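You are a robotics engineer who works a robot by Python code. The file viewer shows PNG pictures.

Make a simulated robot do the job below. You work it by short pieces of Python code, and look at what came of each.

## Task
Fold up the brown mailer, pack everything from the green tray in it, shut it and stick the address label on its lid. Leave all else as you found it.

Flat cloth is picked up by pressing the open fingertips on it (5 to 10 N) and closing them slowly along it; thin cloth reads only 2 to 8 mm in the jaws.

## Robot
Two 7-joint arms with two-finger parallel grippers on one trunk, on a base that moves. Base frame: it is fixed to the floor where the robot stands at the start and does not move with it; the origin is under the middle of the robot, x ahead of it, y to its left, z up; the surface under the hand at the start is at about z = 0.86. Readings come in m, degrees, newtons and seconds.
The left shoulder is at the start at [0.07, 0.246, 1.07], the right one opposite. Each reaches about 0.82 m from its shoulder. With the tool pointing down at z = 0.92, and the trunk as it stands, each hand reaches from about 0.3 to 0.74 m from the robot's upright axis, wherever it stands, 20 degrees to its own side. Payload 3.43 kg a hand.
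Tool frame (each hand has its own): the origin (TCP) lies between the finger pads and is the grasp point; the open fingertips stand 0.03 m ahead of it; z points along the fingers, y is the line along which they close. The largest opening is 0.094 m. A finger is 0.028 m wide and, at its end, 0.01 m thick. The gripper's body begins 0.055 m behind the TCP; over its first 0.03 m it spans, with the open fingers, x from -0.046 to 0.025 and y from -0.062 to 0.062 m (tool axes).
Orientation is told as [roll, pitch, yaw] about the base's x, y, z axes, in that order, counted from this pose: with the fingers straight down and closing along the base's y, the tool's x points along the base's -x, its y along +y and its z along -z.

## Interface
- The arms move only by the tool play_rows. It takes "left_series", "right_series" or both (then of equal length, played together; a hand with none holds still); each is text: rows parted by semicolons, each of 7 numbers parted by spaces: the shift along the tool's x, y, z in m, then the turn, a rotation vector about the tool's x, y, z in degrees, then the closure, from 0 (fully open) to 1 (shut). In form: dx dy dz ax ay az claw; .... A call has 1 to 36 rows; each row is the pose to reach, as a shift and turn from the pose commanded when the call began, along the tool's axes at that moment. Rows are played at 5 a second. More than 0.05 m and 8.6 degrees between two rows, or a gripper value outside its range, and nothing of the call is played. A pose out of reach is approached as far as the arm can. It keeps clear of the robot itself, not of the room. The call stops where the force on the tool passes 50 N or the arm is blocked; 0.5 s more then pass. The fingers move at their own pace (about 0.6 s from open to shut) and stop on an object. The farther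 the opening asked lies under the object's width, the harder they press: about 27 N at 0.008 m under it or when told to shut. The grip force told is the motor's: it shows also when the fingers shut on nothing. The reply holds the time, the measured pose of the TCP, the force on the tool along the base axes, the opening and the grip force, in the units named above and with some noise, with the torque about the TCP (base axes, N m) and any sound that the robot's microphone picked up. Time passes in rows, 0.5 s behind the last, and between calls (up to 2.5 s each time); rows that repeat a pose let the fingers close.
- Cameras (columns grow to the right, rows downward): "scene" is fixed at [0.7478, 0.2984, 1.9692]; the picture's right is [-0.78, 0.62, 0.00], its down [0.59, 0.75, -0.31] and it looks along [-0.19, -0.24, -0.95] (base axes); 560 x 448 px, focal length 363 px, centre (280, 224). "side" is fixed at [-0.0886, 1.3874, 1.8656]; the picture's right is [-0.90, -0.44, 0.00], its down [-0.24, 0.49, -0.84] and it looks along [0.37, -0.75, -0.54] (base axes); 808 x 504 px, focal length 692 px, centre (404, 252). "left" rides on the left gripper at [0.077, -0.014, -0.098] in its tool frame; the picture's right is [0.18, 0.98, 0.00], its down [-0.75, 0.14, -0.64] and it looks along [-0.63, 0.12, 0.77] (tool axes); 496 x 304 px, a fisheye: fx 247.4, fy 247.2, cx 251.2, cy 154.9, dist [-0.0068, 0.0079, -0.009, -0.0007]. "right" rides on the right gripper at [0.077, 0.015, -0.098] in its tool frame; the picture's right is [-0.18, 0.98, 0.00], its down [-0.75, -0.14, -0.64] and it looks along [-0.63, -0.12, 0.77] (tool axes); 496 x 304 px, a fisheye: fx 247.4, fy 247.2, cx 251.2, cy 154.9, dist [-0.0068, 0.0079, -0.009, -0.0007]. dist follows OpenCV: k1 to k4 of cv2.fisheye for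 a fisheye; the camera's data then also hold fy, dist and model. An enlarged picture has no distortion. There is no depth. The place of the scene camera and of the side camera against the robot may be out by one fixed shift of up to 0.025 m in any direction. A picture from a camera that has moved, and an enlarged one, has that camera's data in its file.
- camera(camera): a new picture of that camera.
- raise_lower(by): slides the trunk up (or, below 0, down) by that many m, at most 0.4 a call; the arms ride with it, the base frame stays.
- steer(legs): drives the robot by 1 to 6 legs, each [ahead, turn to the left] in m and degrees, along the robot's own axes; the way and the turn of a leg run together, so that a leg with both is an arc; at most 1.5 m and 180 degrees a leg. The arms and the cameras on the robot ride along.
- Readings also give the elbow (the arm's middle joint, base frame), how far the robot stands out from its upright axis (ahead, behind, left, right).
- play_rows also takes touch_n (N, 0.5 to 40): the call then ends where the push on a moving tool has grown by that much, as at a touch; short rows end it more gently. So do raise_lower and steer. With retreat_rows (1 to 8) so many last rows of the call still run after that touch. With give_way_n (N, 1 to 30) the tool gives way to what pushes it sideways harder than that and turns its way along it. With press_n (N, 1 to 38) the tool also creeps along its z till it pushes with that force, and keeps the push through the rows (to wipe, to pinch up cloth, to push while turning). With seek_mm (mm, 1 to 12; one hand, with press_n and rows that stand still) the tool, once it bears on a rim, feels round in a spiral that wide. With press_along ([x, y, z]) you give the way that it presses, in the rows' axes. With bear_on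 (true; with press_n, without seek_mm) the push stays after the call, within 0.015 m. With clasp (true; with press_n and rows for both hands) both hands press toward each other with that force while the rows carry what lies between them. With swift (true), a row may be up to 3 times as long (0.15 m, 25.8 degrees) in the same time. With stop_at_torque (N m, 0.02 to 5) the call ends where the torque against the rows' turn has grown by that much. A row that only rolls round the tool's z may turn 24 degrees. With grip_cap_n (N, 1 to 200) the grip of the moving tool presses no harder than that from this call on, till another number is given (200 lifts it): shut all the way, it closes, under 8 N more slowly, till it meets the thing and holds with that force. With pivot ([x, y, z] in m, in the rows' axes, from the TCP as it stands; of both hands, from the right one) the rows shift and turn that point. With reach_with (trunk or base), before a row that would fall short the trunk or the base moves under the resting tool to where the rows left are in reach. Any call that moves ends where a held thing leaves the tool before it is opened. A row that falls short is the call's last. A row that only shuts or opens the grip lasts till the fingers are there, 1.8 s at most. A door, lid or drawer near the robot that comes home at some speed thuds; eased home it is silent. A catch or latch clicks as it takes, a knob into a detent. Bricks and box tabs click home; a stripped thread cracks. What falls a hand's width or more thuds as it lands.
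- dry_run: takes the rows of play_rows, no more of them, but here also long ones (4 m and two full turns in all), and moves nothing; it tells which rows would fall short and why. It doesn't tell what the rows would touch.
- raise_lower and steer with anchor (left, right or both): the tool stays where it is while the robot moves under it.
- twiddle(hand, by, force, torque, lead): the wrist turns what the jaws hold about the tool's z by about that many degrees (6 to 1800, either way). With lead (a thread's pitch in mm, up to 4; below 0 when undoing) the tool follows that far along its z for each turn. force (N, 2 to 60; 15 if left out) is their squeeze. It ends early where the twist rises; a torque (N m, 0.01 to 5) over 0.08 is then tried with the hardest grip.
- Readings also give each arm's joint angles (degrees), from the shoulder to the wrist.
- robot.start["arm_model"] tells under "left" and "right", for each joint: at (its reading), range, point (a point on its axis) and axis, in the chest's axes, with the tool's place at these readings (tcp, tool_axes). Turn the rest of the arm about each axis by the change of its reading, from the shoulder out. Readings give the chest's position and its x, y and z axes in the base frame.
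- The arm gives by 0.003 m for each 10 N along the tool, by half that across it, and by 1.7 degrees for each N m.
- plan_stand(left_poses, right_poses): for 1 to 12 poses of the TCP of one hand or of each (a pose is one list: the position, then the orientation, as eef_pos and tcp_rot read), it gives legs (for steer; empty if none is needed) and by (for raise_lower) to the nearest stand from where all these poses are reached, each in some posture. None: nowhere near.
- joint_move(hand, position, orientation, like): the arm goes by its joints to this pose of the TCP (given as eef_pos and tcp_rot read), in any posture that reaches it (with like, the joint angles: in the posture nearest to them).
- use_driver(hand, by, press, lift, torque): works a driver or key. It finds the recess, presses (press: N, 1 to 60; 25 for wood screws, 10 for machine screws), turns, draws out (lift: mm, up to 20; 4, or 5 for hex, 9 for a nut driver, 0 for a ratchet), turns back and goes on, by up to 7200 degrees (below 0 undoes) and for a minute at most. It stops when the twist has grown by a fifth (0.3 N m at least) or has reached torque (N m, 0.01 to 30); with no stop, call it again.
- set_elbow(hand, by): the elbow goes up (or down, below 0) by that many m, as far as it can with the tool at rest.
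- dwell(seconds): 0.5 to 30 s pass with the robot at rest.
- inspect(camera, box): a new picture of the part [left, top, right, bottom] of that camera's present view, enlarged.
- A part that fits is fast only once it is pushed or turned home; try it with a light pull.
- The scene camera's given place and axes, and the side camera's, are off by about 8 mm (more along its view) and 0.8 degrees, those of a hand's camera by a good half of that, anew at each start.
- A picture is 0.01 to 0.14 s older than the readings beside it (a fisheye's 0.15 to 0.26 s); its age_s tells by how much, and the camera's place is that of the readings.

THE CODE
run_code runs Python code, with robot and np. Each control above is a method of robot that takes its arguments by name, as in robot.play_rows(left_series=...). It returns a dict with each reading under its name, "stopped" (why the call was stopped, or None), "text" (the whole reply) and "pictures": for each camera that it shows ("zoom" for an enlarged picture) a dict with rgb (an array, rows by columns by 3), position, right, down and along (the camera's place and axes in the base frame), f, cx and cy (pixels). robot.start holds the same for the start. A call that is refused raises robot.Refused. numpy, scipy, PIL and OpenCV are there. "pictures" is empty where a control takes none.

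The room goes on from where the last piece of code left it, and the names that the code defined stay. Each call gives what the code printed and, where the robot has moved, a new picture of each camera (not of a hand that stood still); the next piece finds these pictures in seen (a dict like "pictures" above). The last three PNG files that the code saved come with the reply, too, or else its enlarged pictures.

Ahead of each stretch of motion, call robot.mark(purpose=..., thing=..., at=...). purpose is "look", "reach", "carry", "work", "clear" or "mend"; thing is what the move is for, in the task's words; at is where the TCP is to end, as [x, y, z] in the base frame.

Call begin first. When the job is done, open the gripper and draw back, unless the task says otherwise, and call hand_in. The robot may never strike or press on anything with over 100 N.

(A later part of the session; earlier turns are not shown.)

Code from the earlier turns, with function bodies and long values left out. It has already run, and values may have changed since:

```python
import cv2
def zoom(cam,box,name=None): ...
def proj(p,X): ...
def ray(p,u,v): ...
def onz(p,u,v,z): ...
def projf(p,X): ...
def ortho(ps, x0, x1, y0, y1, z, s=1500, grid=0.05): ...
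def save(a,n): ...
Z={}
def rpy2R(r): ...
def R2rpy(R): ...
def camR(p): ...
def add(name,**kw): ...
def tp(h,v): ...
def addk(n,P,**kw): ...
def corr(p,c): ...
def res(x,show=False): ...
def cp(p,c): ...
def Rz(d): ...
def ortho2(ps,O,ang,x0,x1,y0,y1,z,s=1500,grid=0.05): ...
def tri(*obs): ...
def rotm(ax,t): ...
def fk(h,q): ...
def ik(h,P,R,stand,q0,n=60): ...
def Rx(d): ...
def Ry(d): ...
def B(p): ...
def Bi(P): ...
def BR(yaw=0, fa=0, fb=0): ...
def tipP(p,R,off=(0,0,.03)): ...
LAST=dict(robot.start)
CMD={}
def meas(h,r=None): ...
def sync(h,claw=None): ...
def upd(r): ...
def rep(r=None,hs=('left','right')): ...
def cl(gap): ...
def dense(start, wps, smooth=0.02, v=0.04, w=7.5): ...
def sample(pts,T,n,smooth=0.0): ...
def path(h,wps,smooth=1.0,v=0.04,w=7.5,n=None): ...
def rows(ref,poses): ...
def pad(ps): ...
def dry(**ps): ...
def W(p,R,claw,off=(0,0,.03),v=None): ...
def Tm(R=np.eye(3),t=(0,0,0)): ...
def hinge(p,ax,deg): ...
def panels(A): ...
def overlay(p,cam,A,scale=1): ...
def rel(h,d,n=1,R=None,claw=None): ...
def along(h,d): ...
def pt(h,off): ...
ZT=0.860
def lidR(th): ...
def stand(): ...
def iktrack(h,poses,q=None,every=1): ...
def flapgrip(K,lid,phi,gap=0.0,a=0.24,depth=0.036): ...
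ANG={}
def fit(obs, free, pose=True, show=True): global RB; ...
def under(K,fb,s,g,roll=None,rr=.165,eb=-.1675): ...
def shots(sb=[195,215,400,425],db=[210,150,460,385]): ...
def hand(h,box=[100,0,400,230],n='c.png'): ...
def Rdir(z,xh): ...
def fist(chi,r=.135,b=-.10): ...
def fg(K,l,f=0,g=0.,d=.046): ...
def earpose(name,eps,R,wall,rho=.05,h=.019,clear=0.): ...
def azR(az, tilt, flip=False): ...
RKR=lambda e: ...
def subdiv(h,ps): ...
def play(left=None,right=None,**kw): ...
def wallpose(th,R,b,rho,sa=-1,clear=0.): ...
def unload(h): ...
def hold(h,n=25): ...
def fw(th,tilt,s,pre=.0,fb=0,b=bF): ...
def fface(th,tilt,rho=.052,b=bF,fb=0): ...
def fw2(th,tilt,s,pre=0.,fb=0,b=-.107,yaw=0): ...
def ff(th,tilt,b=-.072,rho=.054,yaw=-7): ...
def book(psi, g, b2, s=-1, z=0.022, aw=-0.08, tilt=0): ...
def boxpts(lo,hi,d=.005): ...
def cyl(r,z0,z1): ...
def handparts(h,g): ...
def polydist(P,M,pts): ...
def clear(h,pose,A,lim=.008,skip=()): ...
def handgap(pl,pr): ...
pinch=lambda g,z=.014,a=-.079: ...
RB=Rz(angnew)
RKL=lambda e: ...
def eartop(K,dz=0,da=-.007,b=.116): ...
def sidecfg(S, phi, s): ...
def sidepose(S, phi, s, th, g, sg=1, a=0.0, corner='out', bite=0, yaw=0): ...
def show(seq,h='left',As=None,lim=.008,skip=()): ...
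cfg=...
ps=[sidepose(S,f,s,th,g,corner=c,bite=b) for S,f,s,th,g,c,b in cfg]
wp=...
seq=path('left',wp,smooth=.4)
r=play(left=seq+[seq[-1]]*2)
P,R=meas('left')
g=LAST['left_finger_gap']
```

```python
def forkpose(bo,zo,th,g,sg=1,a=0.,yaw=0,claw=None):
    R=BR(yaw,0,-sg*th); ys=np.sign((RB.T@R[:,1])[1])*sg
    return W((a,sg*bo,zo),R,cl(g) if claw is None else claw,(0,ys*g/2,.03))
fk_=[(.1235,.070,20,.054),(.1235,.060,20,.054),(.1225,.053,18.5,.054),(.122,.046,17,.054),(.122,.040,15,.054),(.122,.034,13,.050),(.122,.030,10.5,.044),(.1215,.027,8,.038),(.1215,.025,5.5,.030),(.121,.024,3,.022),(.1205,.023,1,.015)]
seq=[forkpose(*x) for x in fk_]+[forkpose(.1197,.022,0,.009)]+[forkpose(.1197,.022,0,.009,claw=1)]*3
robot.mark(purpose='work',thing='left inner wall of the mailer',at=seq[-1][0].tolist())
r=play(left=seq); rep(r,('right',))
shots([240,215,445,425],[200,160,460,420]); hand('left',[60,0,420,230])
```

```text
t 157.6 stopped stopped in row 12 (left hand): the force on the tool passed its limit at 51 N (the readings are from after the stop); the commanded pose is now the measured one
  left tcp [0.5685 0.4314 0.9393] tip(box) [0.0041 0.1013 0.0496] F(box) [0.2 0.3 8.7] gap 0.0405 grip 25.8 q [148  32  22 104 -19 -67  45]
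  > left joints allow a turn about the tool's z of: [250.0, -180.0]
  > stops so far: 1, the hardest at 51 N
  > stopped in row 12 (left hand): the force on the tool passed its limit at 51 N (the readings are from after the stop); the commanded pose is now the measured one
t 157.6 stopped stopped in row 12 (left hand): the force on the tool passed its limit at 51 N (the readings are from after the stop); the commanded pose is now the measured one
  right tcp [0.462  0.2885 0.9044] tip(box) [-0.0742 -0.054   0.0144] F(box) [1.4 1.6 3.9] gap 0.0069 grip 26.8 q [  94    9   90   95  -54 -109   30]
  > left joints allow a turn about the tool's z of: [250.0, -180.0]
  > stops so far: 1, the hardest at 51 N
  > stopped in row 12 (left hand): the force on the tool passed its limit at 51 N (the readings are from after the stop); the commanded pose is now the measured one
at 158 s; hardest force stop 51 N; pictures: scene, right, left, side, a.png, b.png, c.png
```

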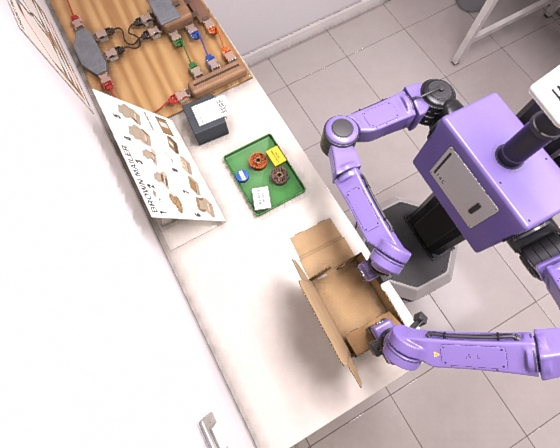

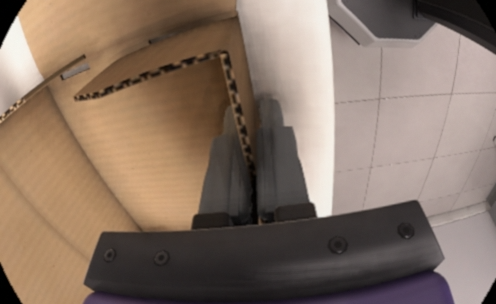

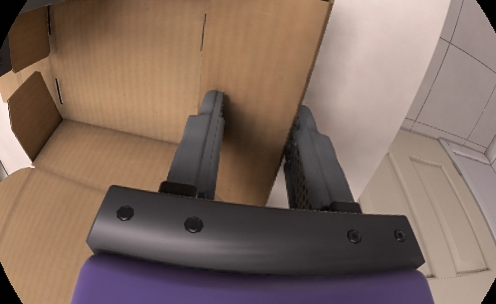

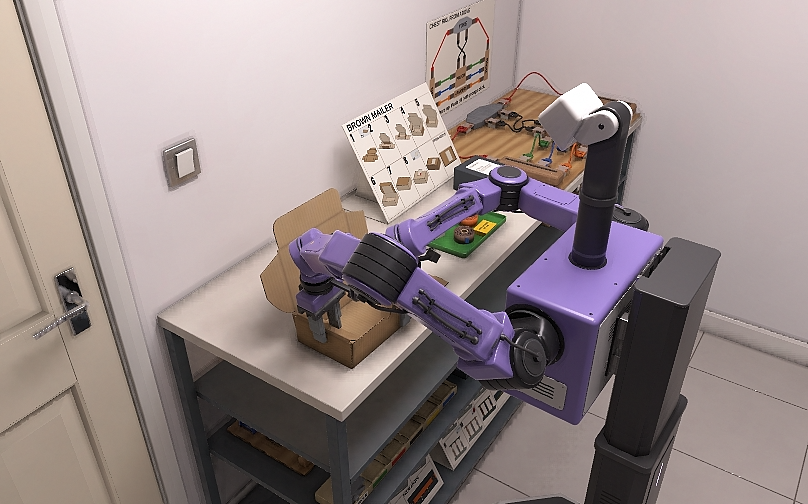

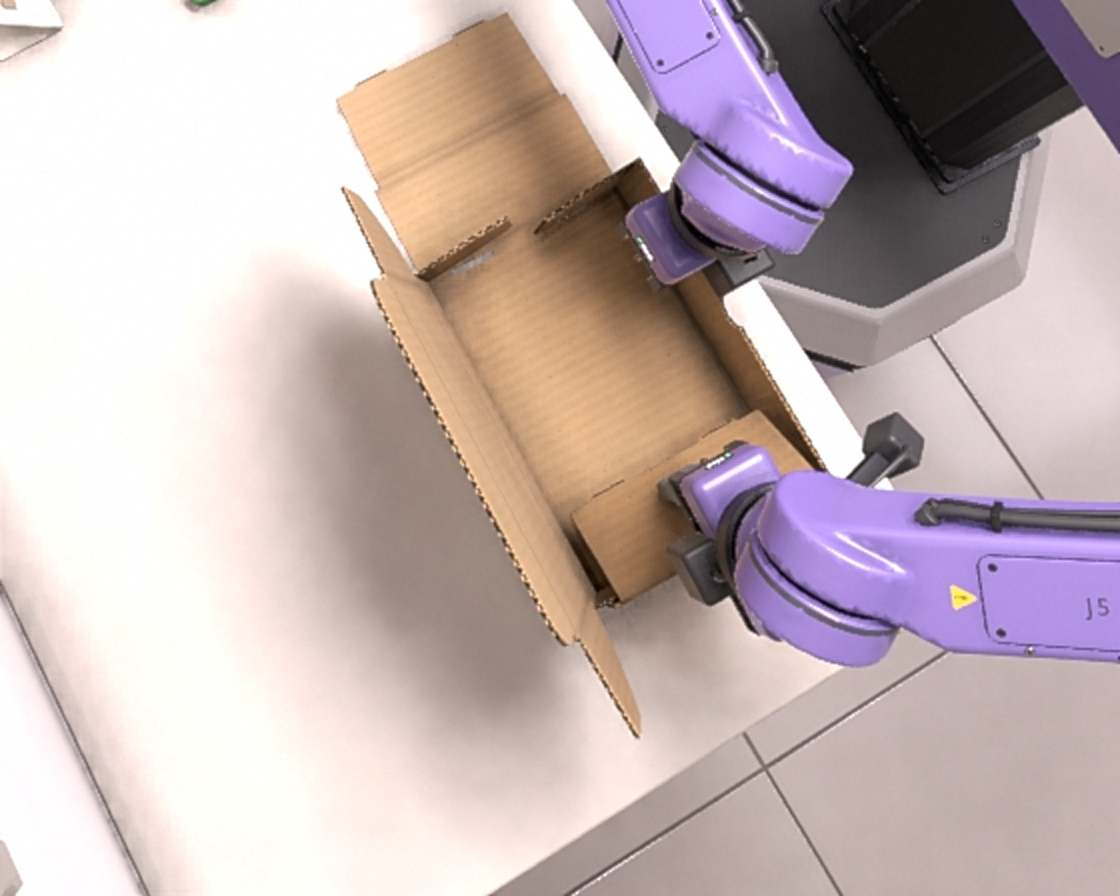

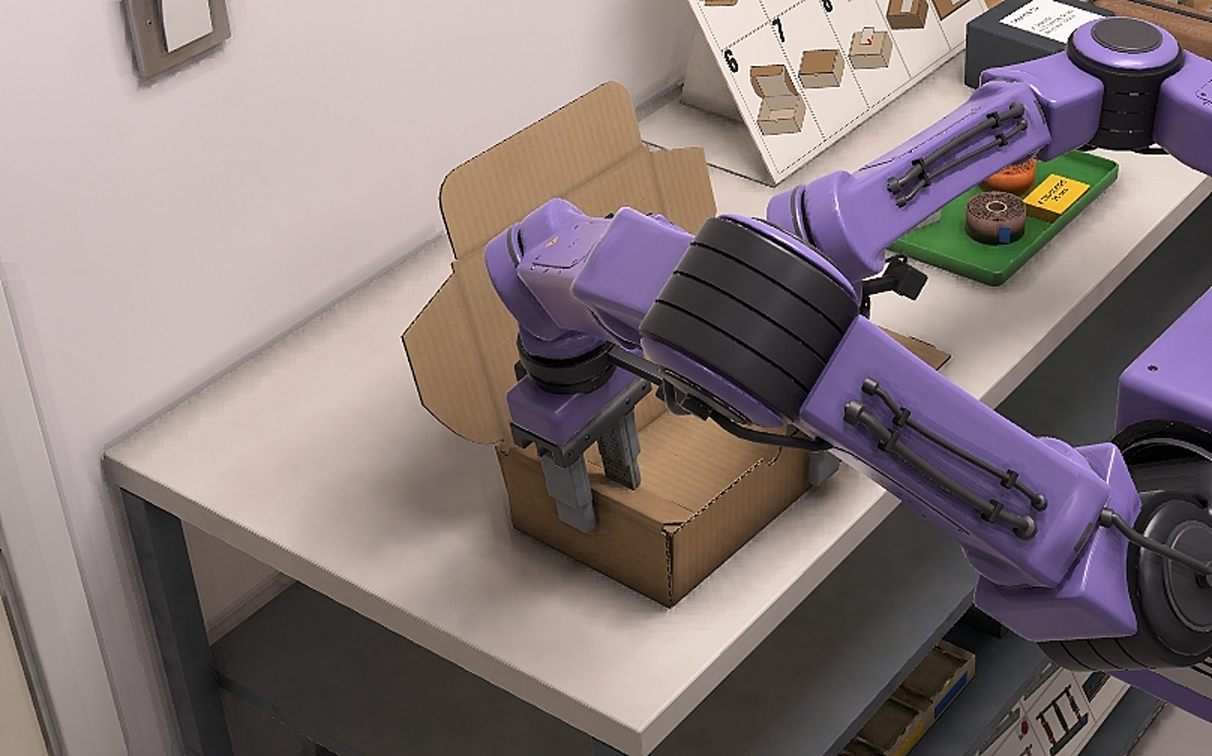

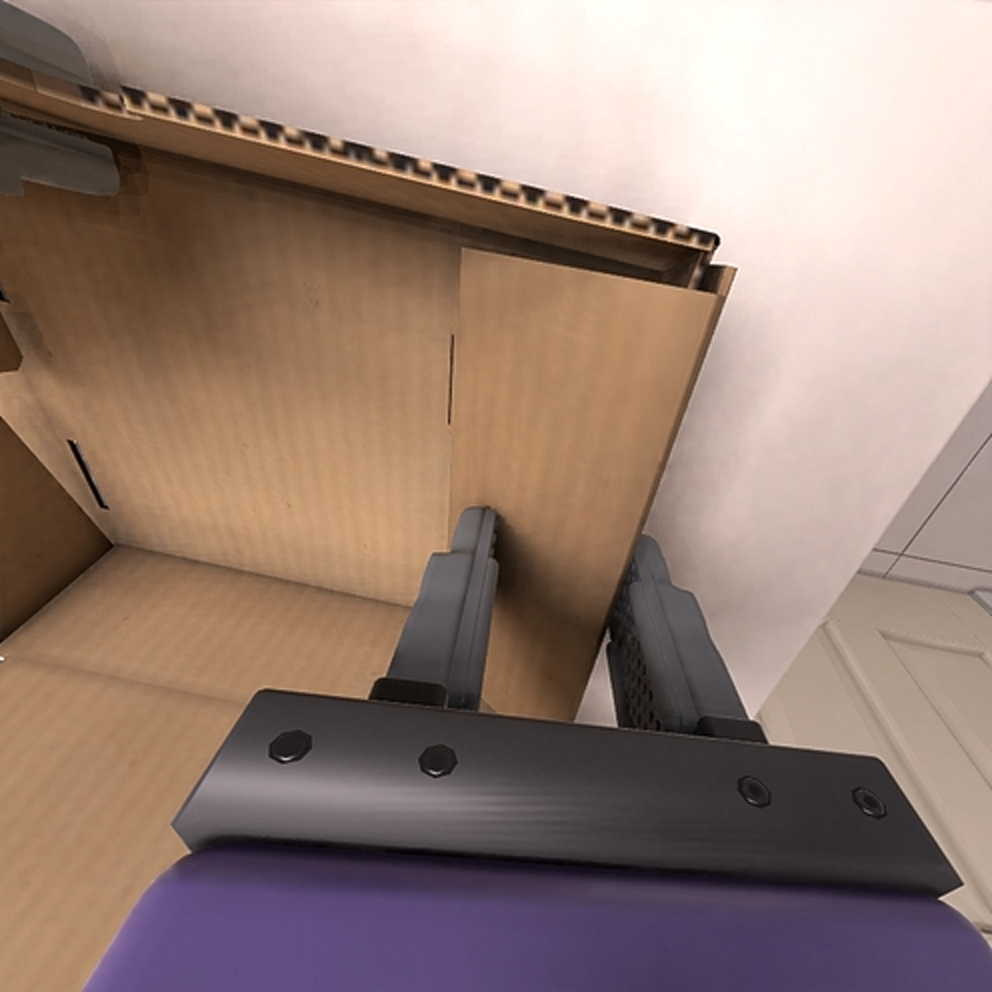

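```python
z1=zoom('left',[255,0,375,90]); save(z1['rgb'],'c.png')
z2=zoom('scene',[335,300,405,365]); save(cv2.resize(z2['rgb'],None,fx=2,fy=2,interpolation=cv2.INTER_CUBIC),'a.png')
z3=zoom('side',[290,290,380,375]); save(cv2.resize(z3['rgb'],None,fx=2,fy=2,interpolation=cv2.INTER_CUBIC),'b.png')
print(z1['rgb'].shape,z2['rgb'].shape,z3['rgb'].shape); print(LAST['text'])
```

```text
(496, 496, 3) (448, 560, 3) (504, 808, 3)
time: 157.6
left_eef_pos: [0.5685, 0.4314, 0.9393]
left_tcp_rot: [-7.4, -0.5, -10.0]
left_ft_force: [0.3, 0.3, 8.7]
left_wrist_torque: [-0.12, 0.26, 0.06]
left_finger_gap: 0.0405
left_grasp_force: 25.8
left_joint angles: [147.9, 32.0, 22.4, 103.5, -19.0, -67.4, 44.9]
left_elbow: [0.3287, 0.6333, 1.2681]
right_eef_pos: [0.462, 0.2885, 0.9044]
right_tcp_rot: [-3.1, -0.4, 80.3]
right_ft_force: [1.7, 1.3, 3.9]
right_wrist_torque: [-0.04, -0.11, -0.2]
right_finger_gap: 0.0069
right_grasp_force: 26.8
right_joint angles: [93.7, 8.8, 90.0, 94.9, -54.2, -108.9, 30.5]
right_elbow: [0.3421, -0.0311, 1.0903]
left joints allow a turn about the tool's z of: [250.0, -180.0]
trunk travel left (down, up): [-0.652, 0.188]
robot x, y, heading: [0.0362, 0.2922, -10.4]
stands out: [0.56, 0.272, 0.468, 0.317]
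chest position: [0.0328, 0.2915, 1.071]
chest axes: [[0.9839, -0.1787, 0.0008], [0.1787, 0.9839, -0.0013], [-0.0006, 0.0014, 1.0]]
stops so far: 1, the hardest at 51 N
stopped in row 12 (left hand): the force on the tool passed its limit at 51 N (the readings are from after the stop); the commanded pose is now the measured one
at 158 s; pictures: c.png, a.png, b.png
```

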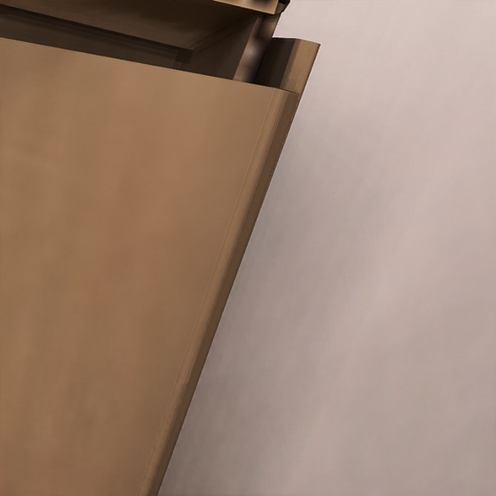

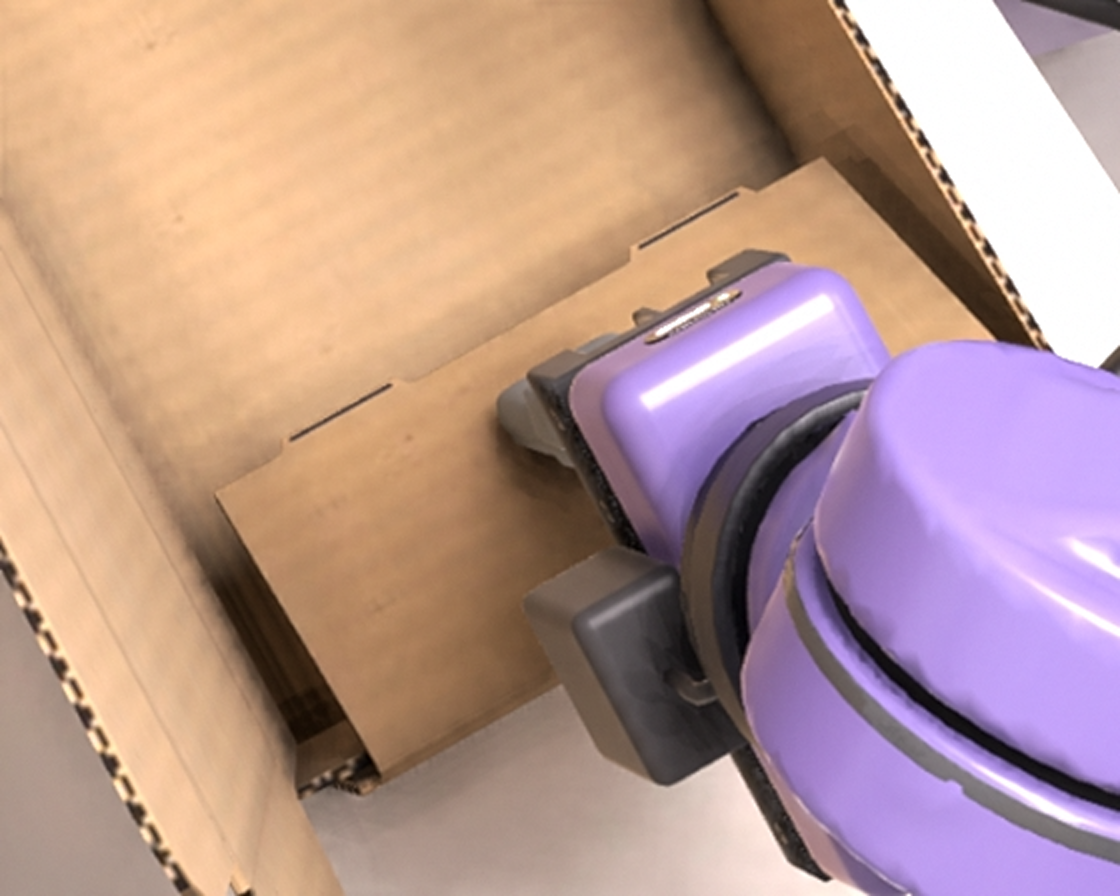

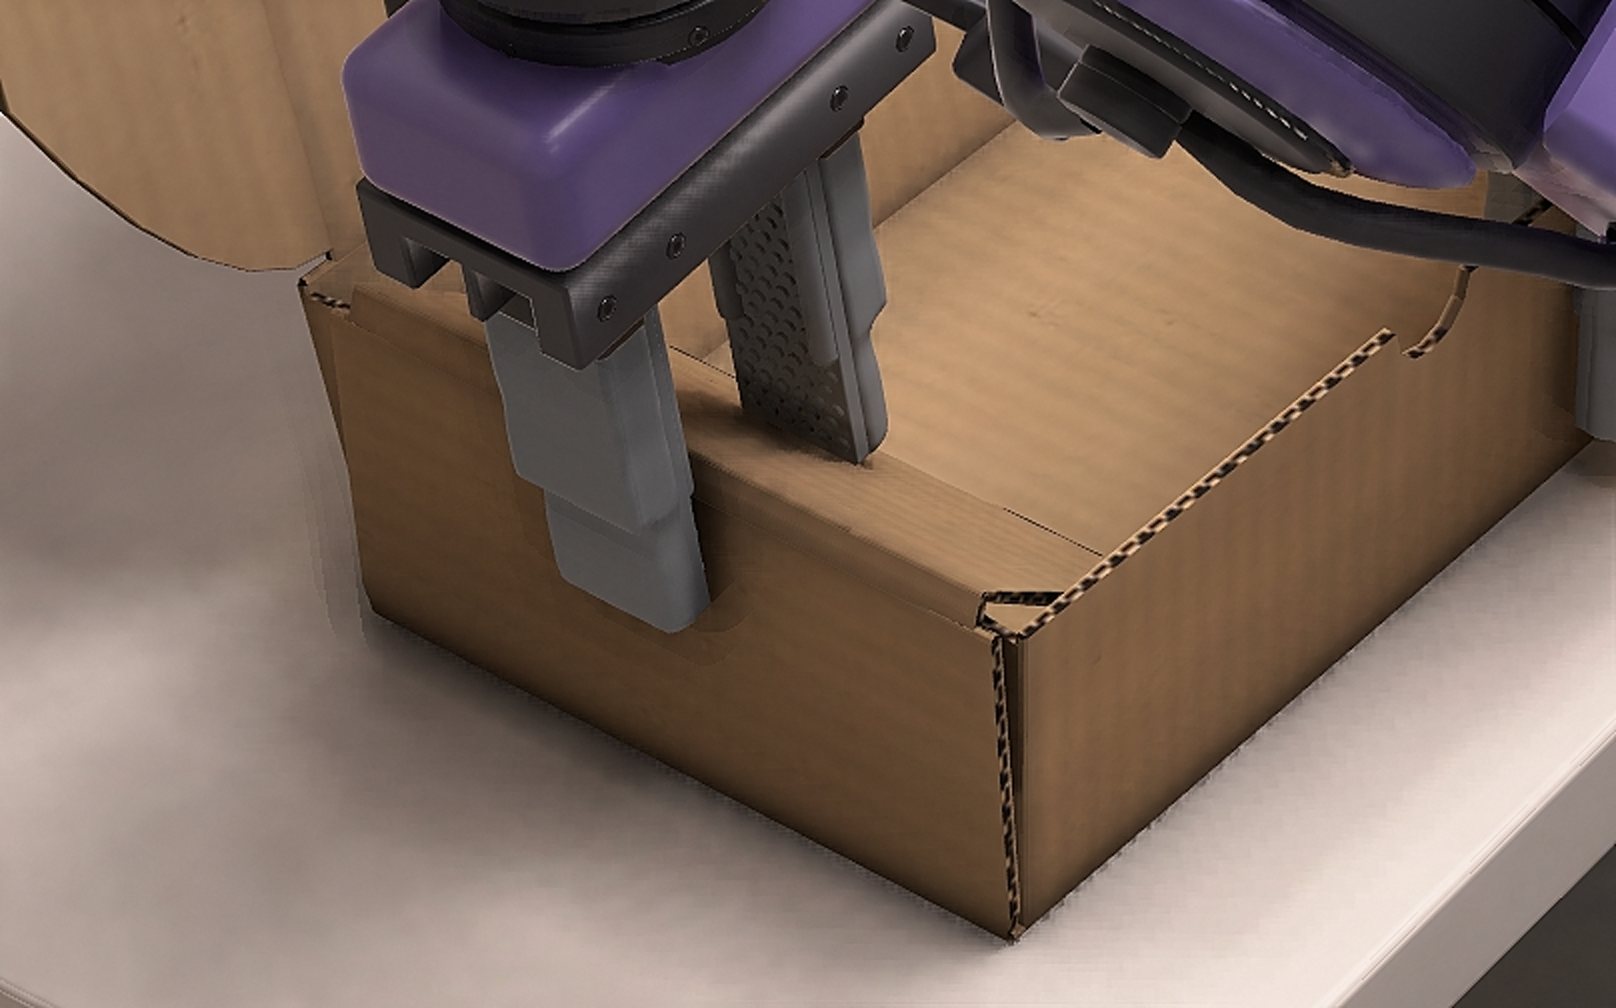

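```python
ANG.update(SL=90,PL=13,IL=113,K=79)
fit([(z2,'scene',2,[('IL',-.071,.262,822,158),('IL',.071,.262,216,496),('IL',.074,.195,383,778),('K',.146,.115,300,797)]),
 (Z['a'],'scene',2,[('IR',-.071,-.262,506,14),('IR',.071,-.262,338,100),('K',.146,-.115,419,276),('F',-.146,-.116,640,160),('dL',.269,.168,639,736),('dR',.269,-.168,343,188)]),
 (z3,'side',2,[('K',.146,.115,305,286),('SL',-.078,.118,1012,935),('SL',.078,.118,376,608),('SL',-.078,.189,998,632),('IL',-.074,.195,987,598),('F',-.146,.116,1020,638)]),
 (Z['l'],'left',2,[('IL',-.071,.262,462,249),('IL',-.074,.195,700,290),('F',-.146,.116,712,243),('base',.077,-.118,113,545)])],['K','lid','SL','PL','IL','F'])
q=cp(z1,'left')
for uv in [(258,15),(233,78),(279,15),(253,83),(300,95),(160,495)]:
    print(uv,Bi(onz(q,uv[0],uv[1],ZT+.067)) if uv[1]<90 else Bi(onz(q,uv[0],uv[1],ZT+.0725)))
q=cp(z2,'scene')
for uv in [(302,797),(365,762)]: print(uv,Bi(onz(q,uv[0]/2,uv[1]/2,ZT+.068)))
save(overlay(z3,'side',ANG,2),'b.png'); save(overlay(z2,'scene',ANG,2),'a.png'); save(overlay(Z['l'],'left',ANG,2),'c.png')
```

```text
O [0.5503 0.331  0.86  ] ang -10.18 {'K': np.float64(79.1), 'lid': np.float64(-2.9), 'dR': np.float64(0.6), 'dL': np.float64(1.7), 'eKL': np.float64(91.1), 'eKR': np.float64(86.0), 'T': 0, 'F': np.float64(86.3), 'eFR': np.float64(95.3), 'eFL': np.float64(95.0), 'SL': np.float64(88.9), 'PL': np.float64(44.7), 'IL': np.float64(82.3)}
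res mm [1.5 1.7 3.5 0.6 1.8 1.7 1.5 2.3 3.  0.9 0.6 1.7 1.3 0.2 0.6 0.4 1.6 4.3 4.5 1.6]
(258, 15) [-0.0798  0.1117  0.067 ]
(233, 78) [-0.0744  0.1111  0.067 ]
(279, 15) [-0.0802  0.1138  0.067 ]
(253, 83) [-0.0744  0.1134  0.067 ]
(300, 95) [-0.0744  0.1176  0.0725]
(160, 495) [-0.0284  0.1179  0.0725]
(302, 797) [0.0895 0.1152 0.068 ]
(365, 762) [0.0757 0.1153 0.068 ]
at 158 s; pictures: b.png, a.png, c.png
```

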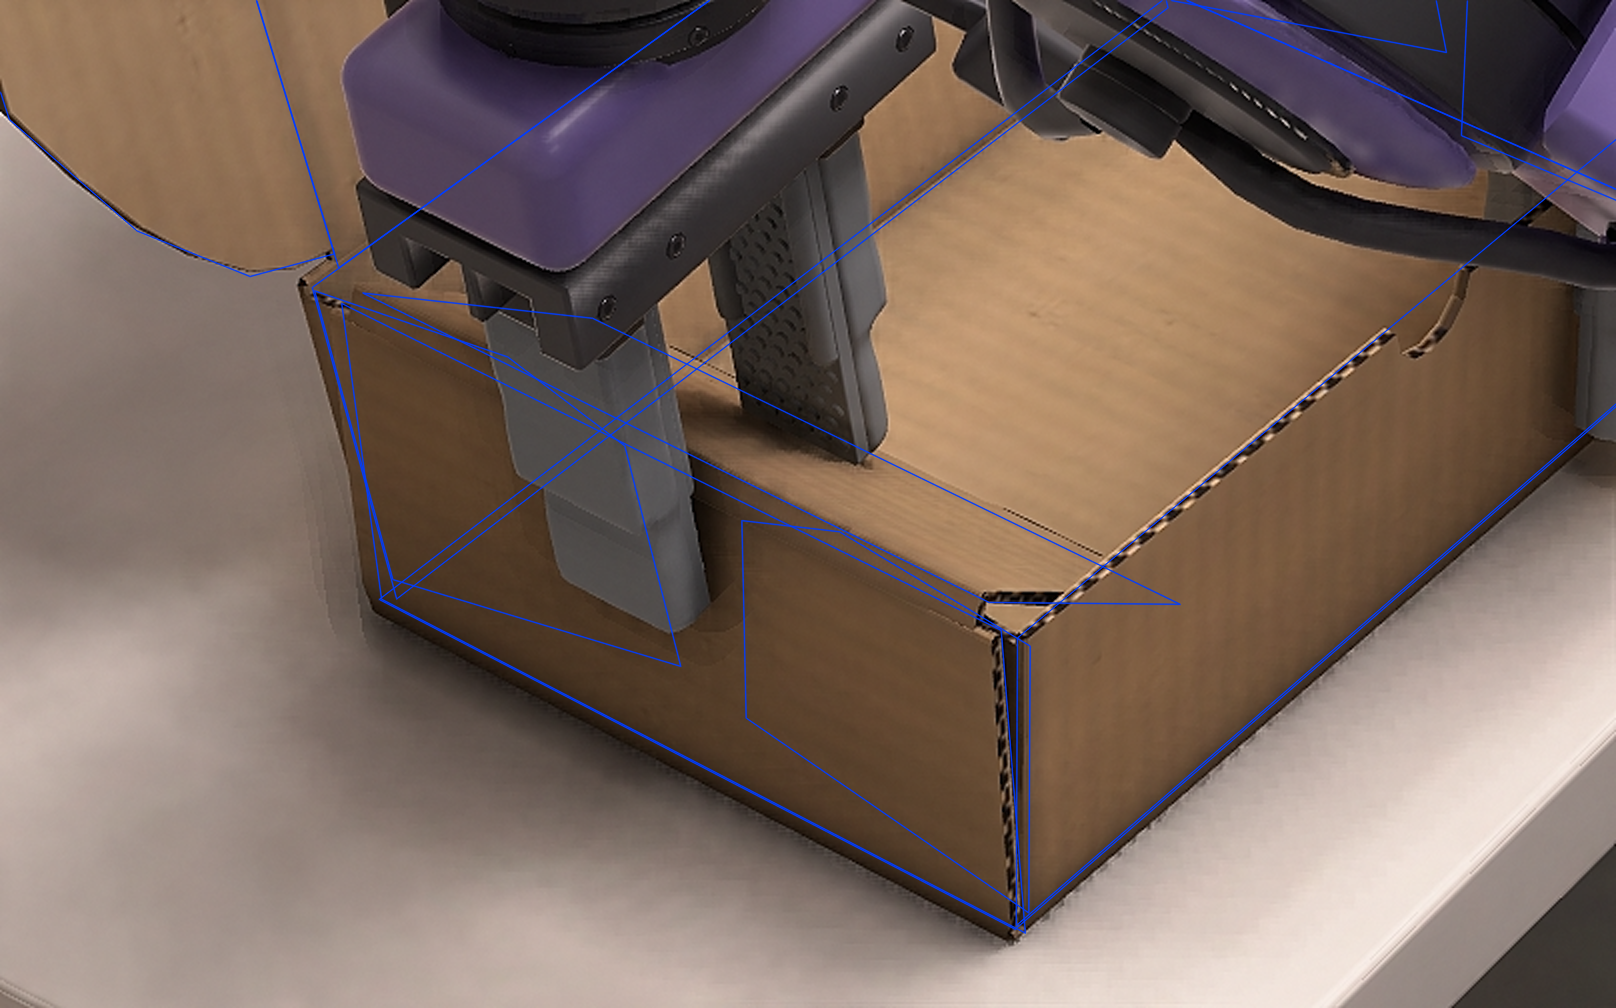

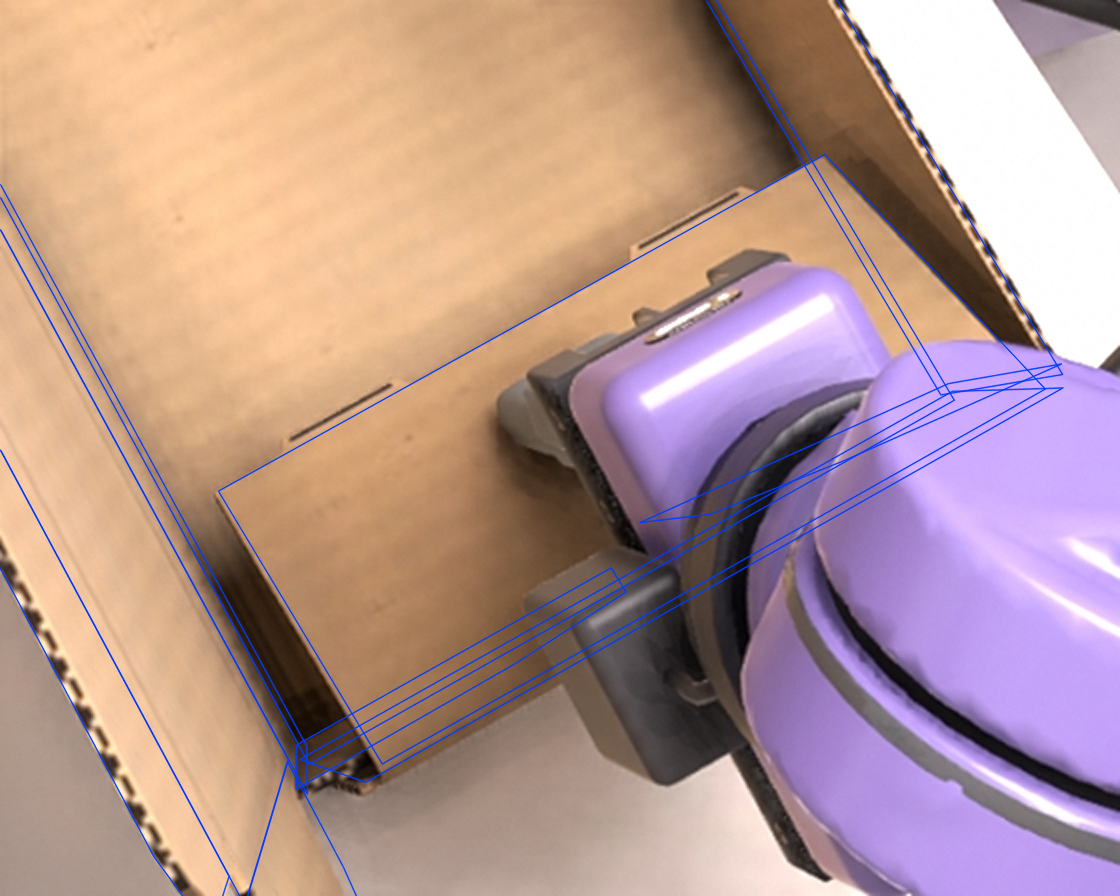

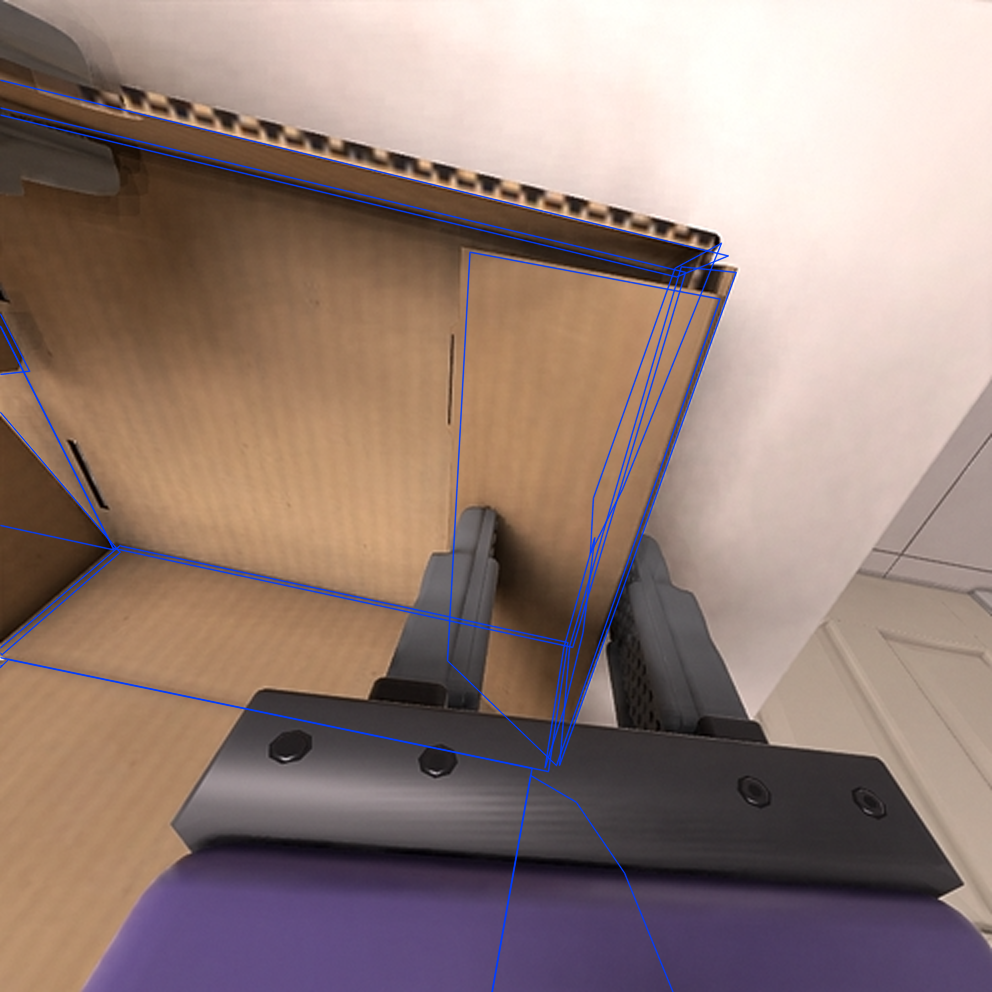

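```python
ANG.update(PL=20,IL=106)
sync('left',cl(.0405)); sync('right')
print(Bi(pt('right',(0,0,.03))))
Lq=path('left',[forkpose(.120,.050,9,.048,a=.001)+(.004,),forkpose(.121,.056,14,.052,a=.001)+(.004,)],smooth=.3)
P,R,c=CMD['right']; t0=Bi(P+R@[0,0,.03])
Rq=[CMD['right']]*2+[(P,R,cl(.03))]
CMDr=CMD['right']; CMD['right']=Rq[-1]
Rq+=path('right',[W((t0[0]-.002,t0[1],.05),BR(90,1),cl(.03),v=.025),W((t0[0]-.002,t0[1]-.004,.092),BR(90,0),cl(.035),v=.025),W((-.03,-.095,.098),BR(90,0),cl(.07),v=.03),W((0,-.113,.088),BR(90,0),cl(.088),v=.025)],smooth=.5)
CMD['right']=CMDr
show(Rq,'right'); print(min(handgap(Lq[-1],p) for p in Rq)); dry(left=Lq,right=Rq)
```

```text
[-0.5497 -0.4931 -0.8456]
0 [-0.0778 -0.0572  0.0144] z [ 0.05  0.01 -1.  ] g0.000 tip+/F 0, tip-/F 0, fin+/F 0, fin-/F 0
1 [-0.0778 -0.0572  0.0144] z [ 0.05  0.01 -1.  ] g0.000 tip+/F 0, tip-/F 0, fin+/F 0, fin-/F 0
2 [-0.0778 -0.0572  0.0144] z [ 0.05  0.01 -1.  ] g0.030 
3 [-0.0791 -0.0572  0.0379] z [ 0.03  0.   -1.  ] g0.030 
4 [-0.0798 -0.0583  0.0614] z [ 0.01  0.   -1.  ] g0.031 
5 [-0.0789 -0.061   0.084 ] z [ 0. -0. -1.] g0.034 
6 [-0.0638 -0.0721  0.0939] z [ 0.  0. -1.] g0.046 
7 [-0.0406 -0.0878  0.0966] z [ 0.  0. -1.] g0.063 
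8 [-0.0194 -0.1014  0.0945] z [ 0.  0. -1.] g0.076 
9 [ 0.    -0.113  0.088] z [ 0.  0. -1.] g0.088 
0.07980941456211563
dry n 10 every row is in reach
at 158 s; pictures: scene, side
```

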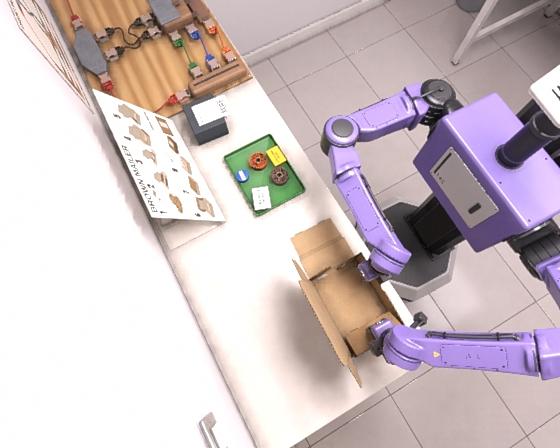

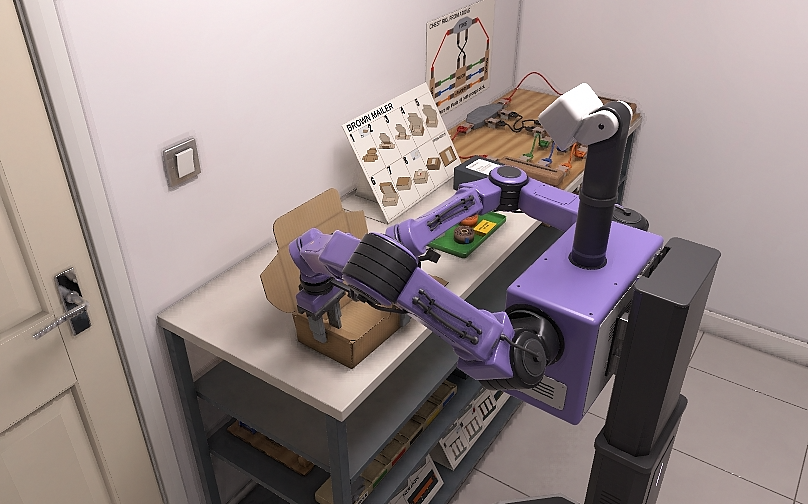

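```python
robot.mark(purpose='mend',thing='front and back walls of the mailer',at=Rq[-1][0].tolist())
r=play(left=Lq,right=[Rq[0]]+Rq)
shots([240,215,445,425],[200,160,460,420]); hand('right',[60,0,420,230])
```

```text
t 161.7 stopped None
  left tcp [0.5713 0.4294 0.9482] tip(box) [0.0033 0.0935 0.0591] F(box) [-0.2  0.6  2.3] gap 0.0527 grip 1.4 q [147  37  23 102 -16 -68  41]
  right tcp [0.529  0.218  0.9774] tip(box) [-0.0012 -0.1153  0.0874] F(box) [ 0.1 -0.3 -0.8] gap 0.0881 grip 0.0 q [ 100   13   93   81  -40 -120   20]
  > left joints allow a turn about the tool's z of: [250.0, -180.0]
  > right joints allow a turn about the tool's z of: [200.0, -220.0]
  > stops so far: 1, the hardest at 51 N
at 162 s; pictures: scene, right, left, side, a.png, b.png, c.png
```

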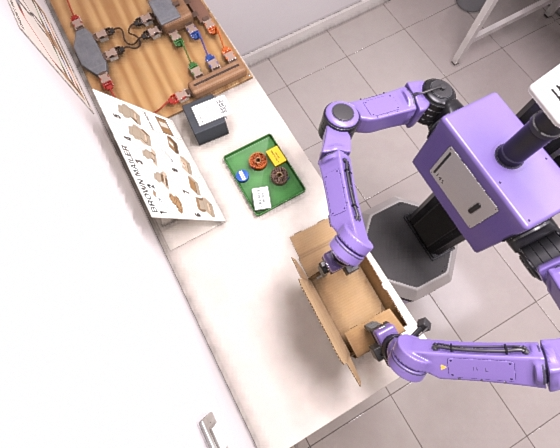

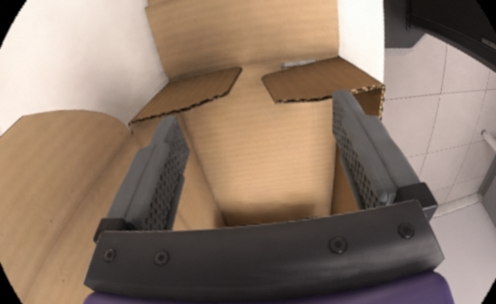

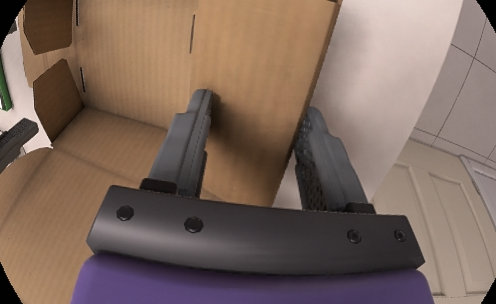

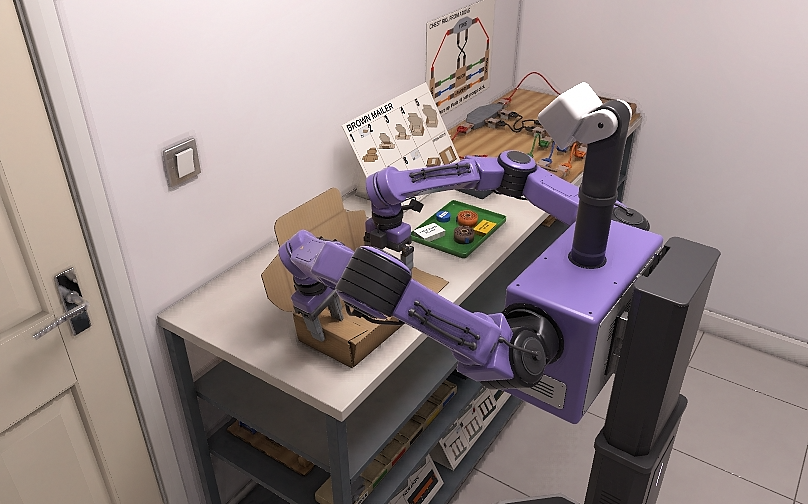

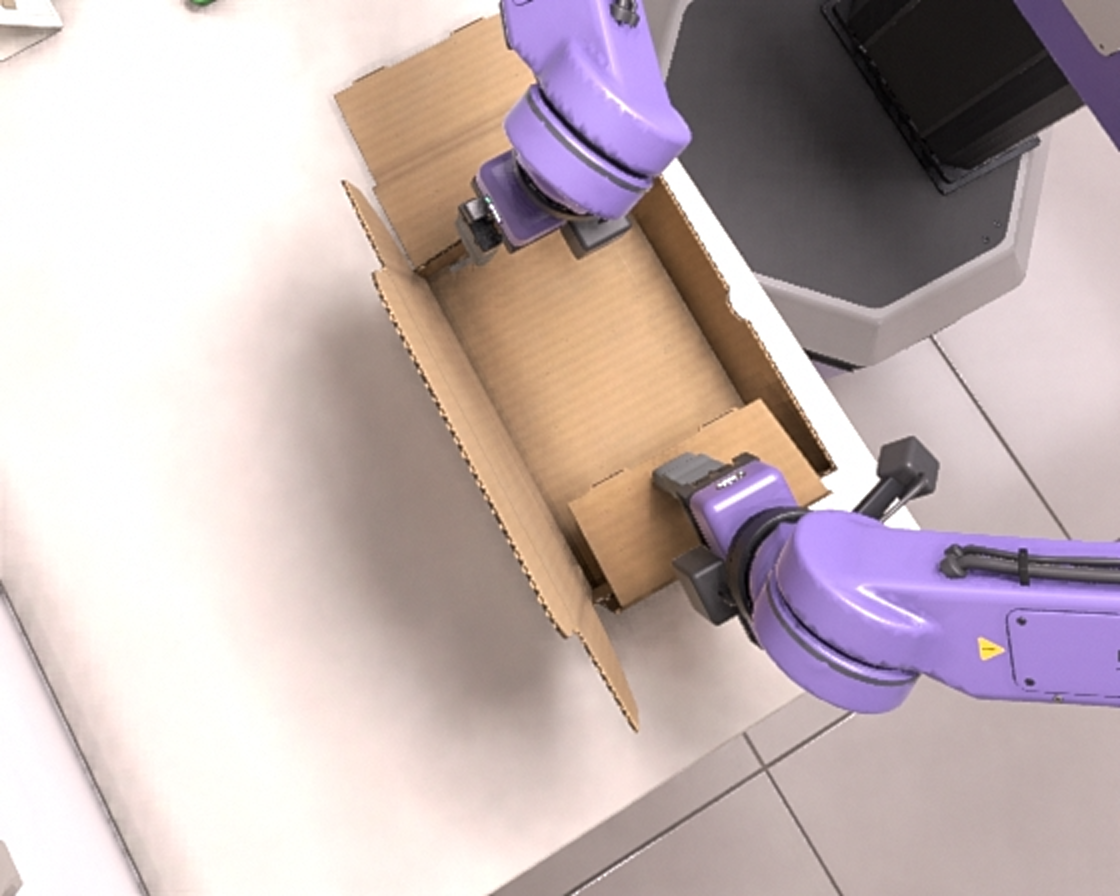

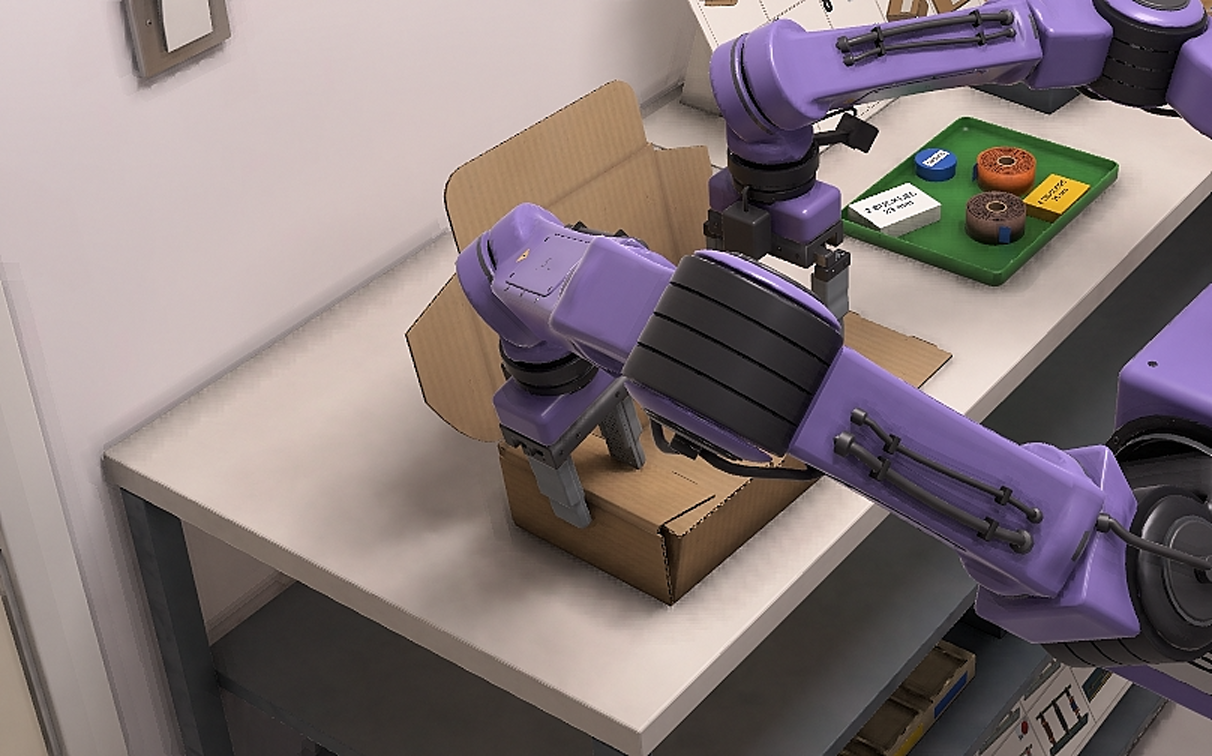

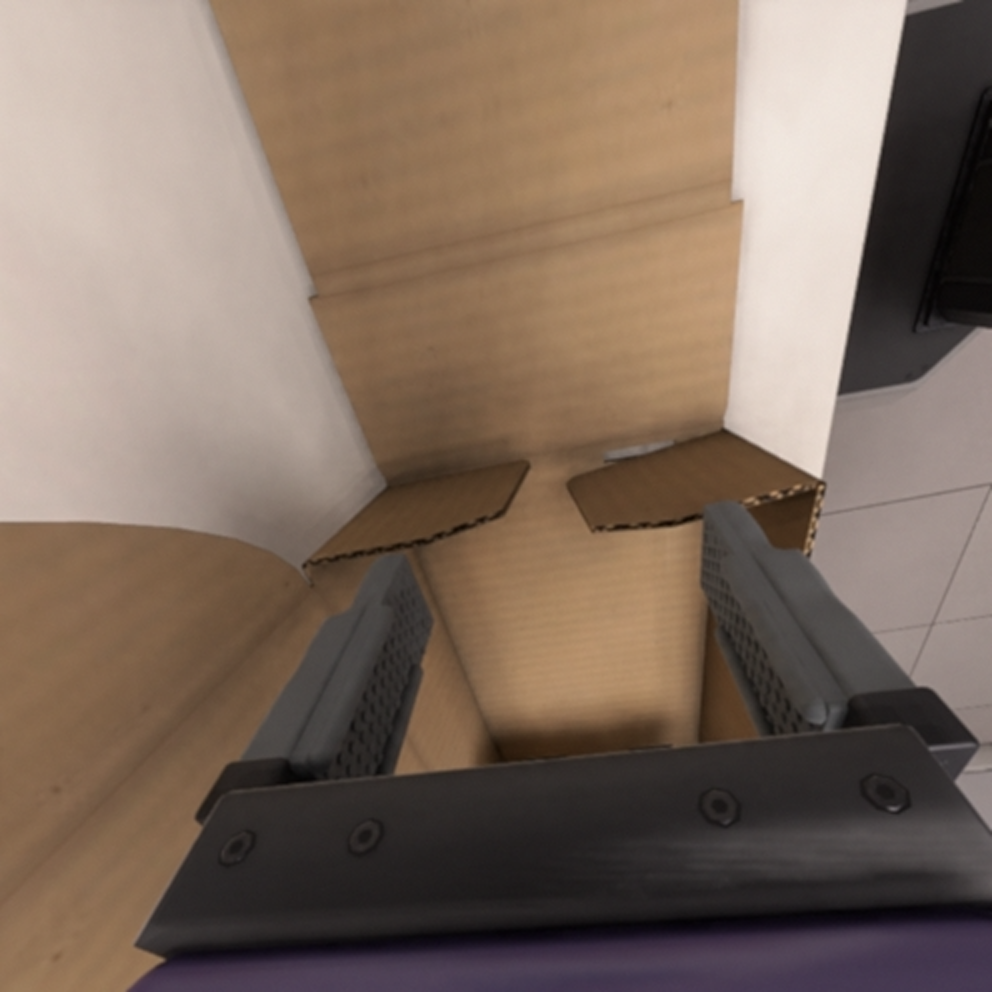

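```python
ANG.update(SL=82,PL=20,IL=90,K=79,F=83)
fit([(Z['a'],'scene',2,[('IL',-.071,.262,761,399),('IL',.071,.262,570,505),('IR',.071,-.262,335,97),('K',.146,-.115,417,271),('F',-.146,.116,835,469),('dL',.269,.168,637,729),('dR',.269,-.168,343,182),('IL',-.074,.195,826,493),('IL',.074,.195,620,606)]),
 (Z['b'],'side',1.5,[('K',.146,.115,499,446),('SL',-.078,.118,671,603),('SL',.078,.118,516,527),('IR',-.071,-.262,952,354),('dL',.269,.168,406,335)]),
 (Z['r'],'right',2,[('SR',-.078,-.189,742,201),('SR',.078,-.189,311,298),('SR',-.078,-.118,726,429),('SR',.078,-.118,386,485),('F',-.146,-.116,822,484),('K',.146,-.115,306,568),('eFR',-.141,-.163,660,523),('eFR',-.128,-.188,593,528),('eKR',.141,-.163,440,537),('eKR',.128,-.188,505,513),('eKR',.080,-.188,527,463),('eFR',-.080,-.188,569,484)])],['K','lid','SL','IL','F','eFR','eKR'])
save(overlay(Z['r'],'right',ANG,2),'c.png')
Pn=panels(ANG)
for k in ('eKR','eFR'): print(k,Pn[k][1].round(4))
rep()
```

```text
O [0.5501 0.3271 0.86  ] ang -10.89 {'K': np.float64(80.7), 'lid': np.float64(-4.3), 'dR': np.float64(0.6), 'dL': np.float64(1.7), 'eKL': np.float64(91.1), 'eKR': np.float64(83.9), 'T': 0, 'F': np.float64(80.4), 'eFR': np.float64(93.5), 'eFL': np.float64(95.0), 'SL': np.float64(84.1), 'PL': 20, 'IL': np.float64(91.1)}
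res mm [1.3 0.9 4.3 2.5 2.  1.1 3.5 2.7 1.6 2.9 1.6 5.1 2.7 1.6 3.4 3.  2.3 2.5 2.7 1.3 4.7 1.2 4.8 0.1 1.7 2.9]
eKR [[ 0.0773 -0.1135  0.0045]
 [ 0.0057 -0.1212  0.0162]
 [ 0.0134 -0.1212  0.0635]
 [ 0.04   -0.1186  0.0724]
 [ 0.0876 -0.1135  0.0677]]
eFR [[-0.0776 -0.1145  0.0044]
 [-0.0067 -0.1101  0.0165]
 [-0.0148 -0.1101  0.0638]
 [-0.0416 -0.1117  0.0724]
 [-0.0883 -0.1145  0.0675]]
t 161.7 stopped None
  left tcp [0.5713 0.4294 0.9482] tip(box) [0.0016 0.0974 0.0591] F(box) [-0.2  0.6  2.3] gap 0.0527 grip 1.4 q [147  37  23 102 -16 -68  41]
  right tcp [0.529  0.218  0.9774] tip(box) [-0.0003 -0.1114  0.0874] F(box) [ 0.1 -0.3 -0.8] gap 0.0881 grip 0.0 q [ 100   13   93   81  -40 -120   20]
  > left joints allow a turn about the tool's z of: [250.0, -180.0]
  > right joints allow a turn about the tool's z of: [200.0, -220.0]
  > stops so far: 1, the hardest at 51 N
at 162 s; pictures: c.png
```

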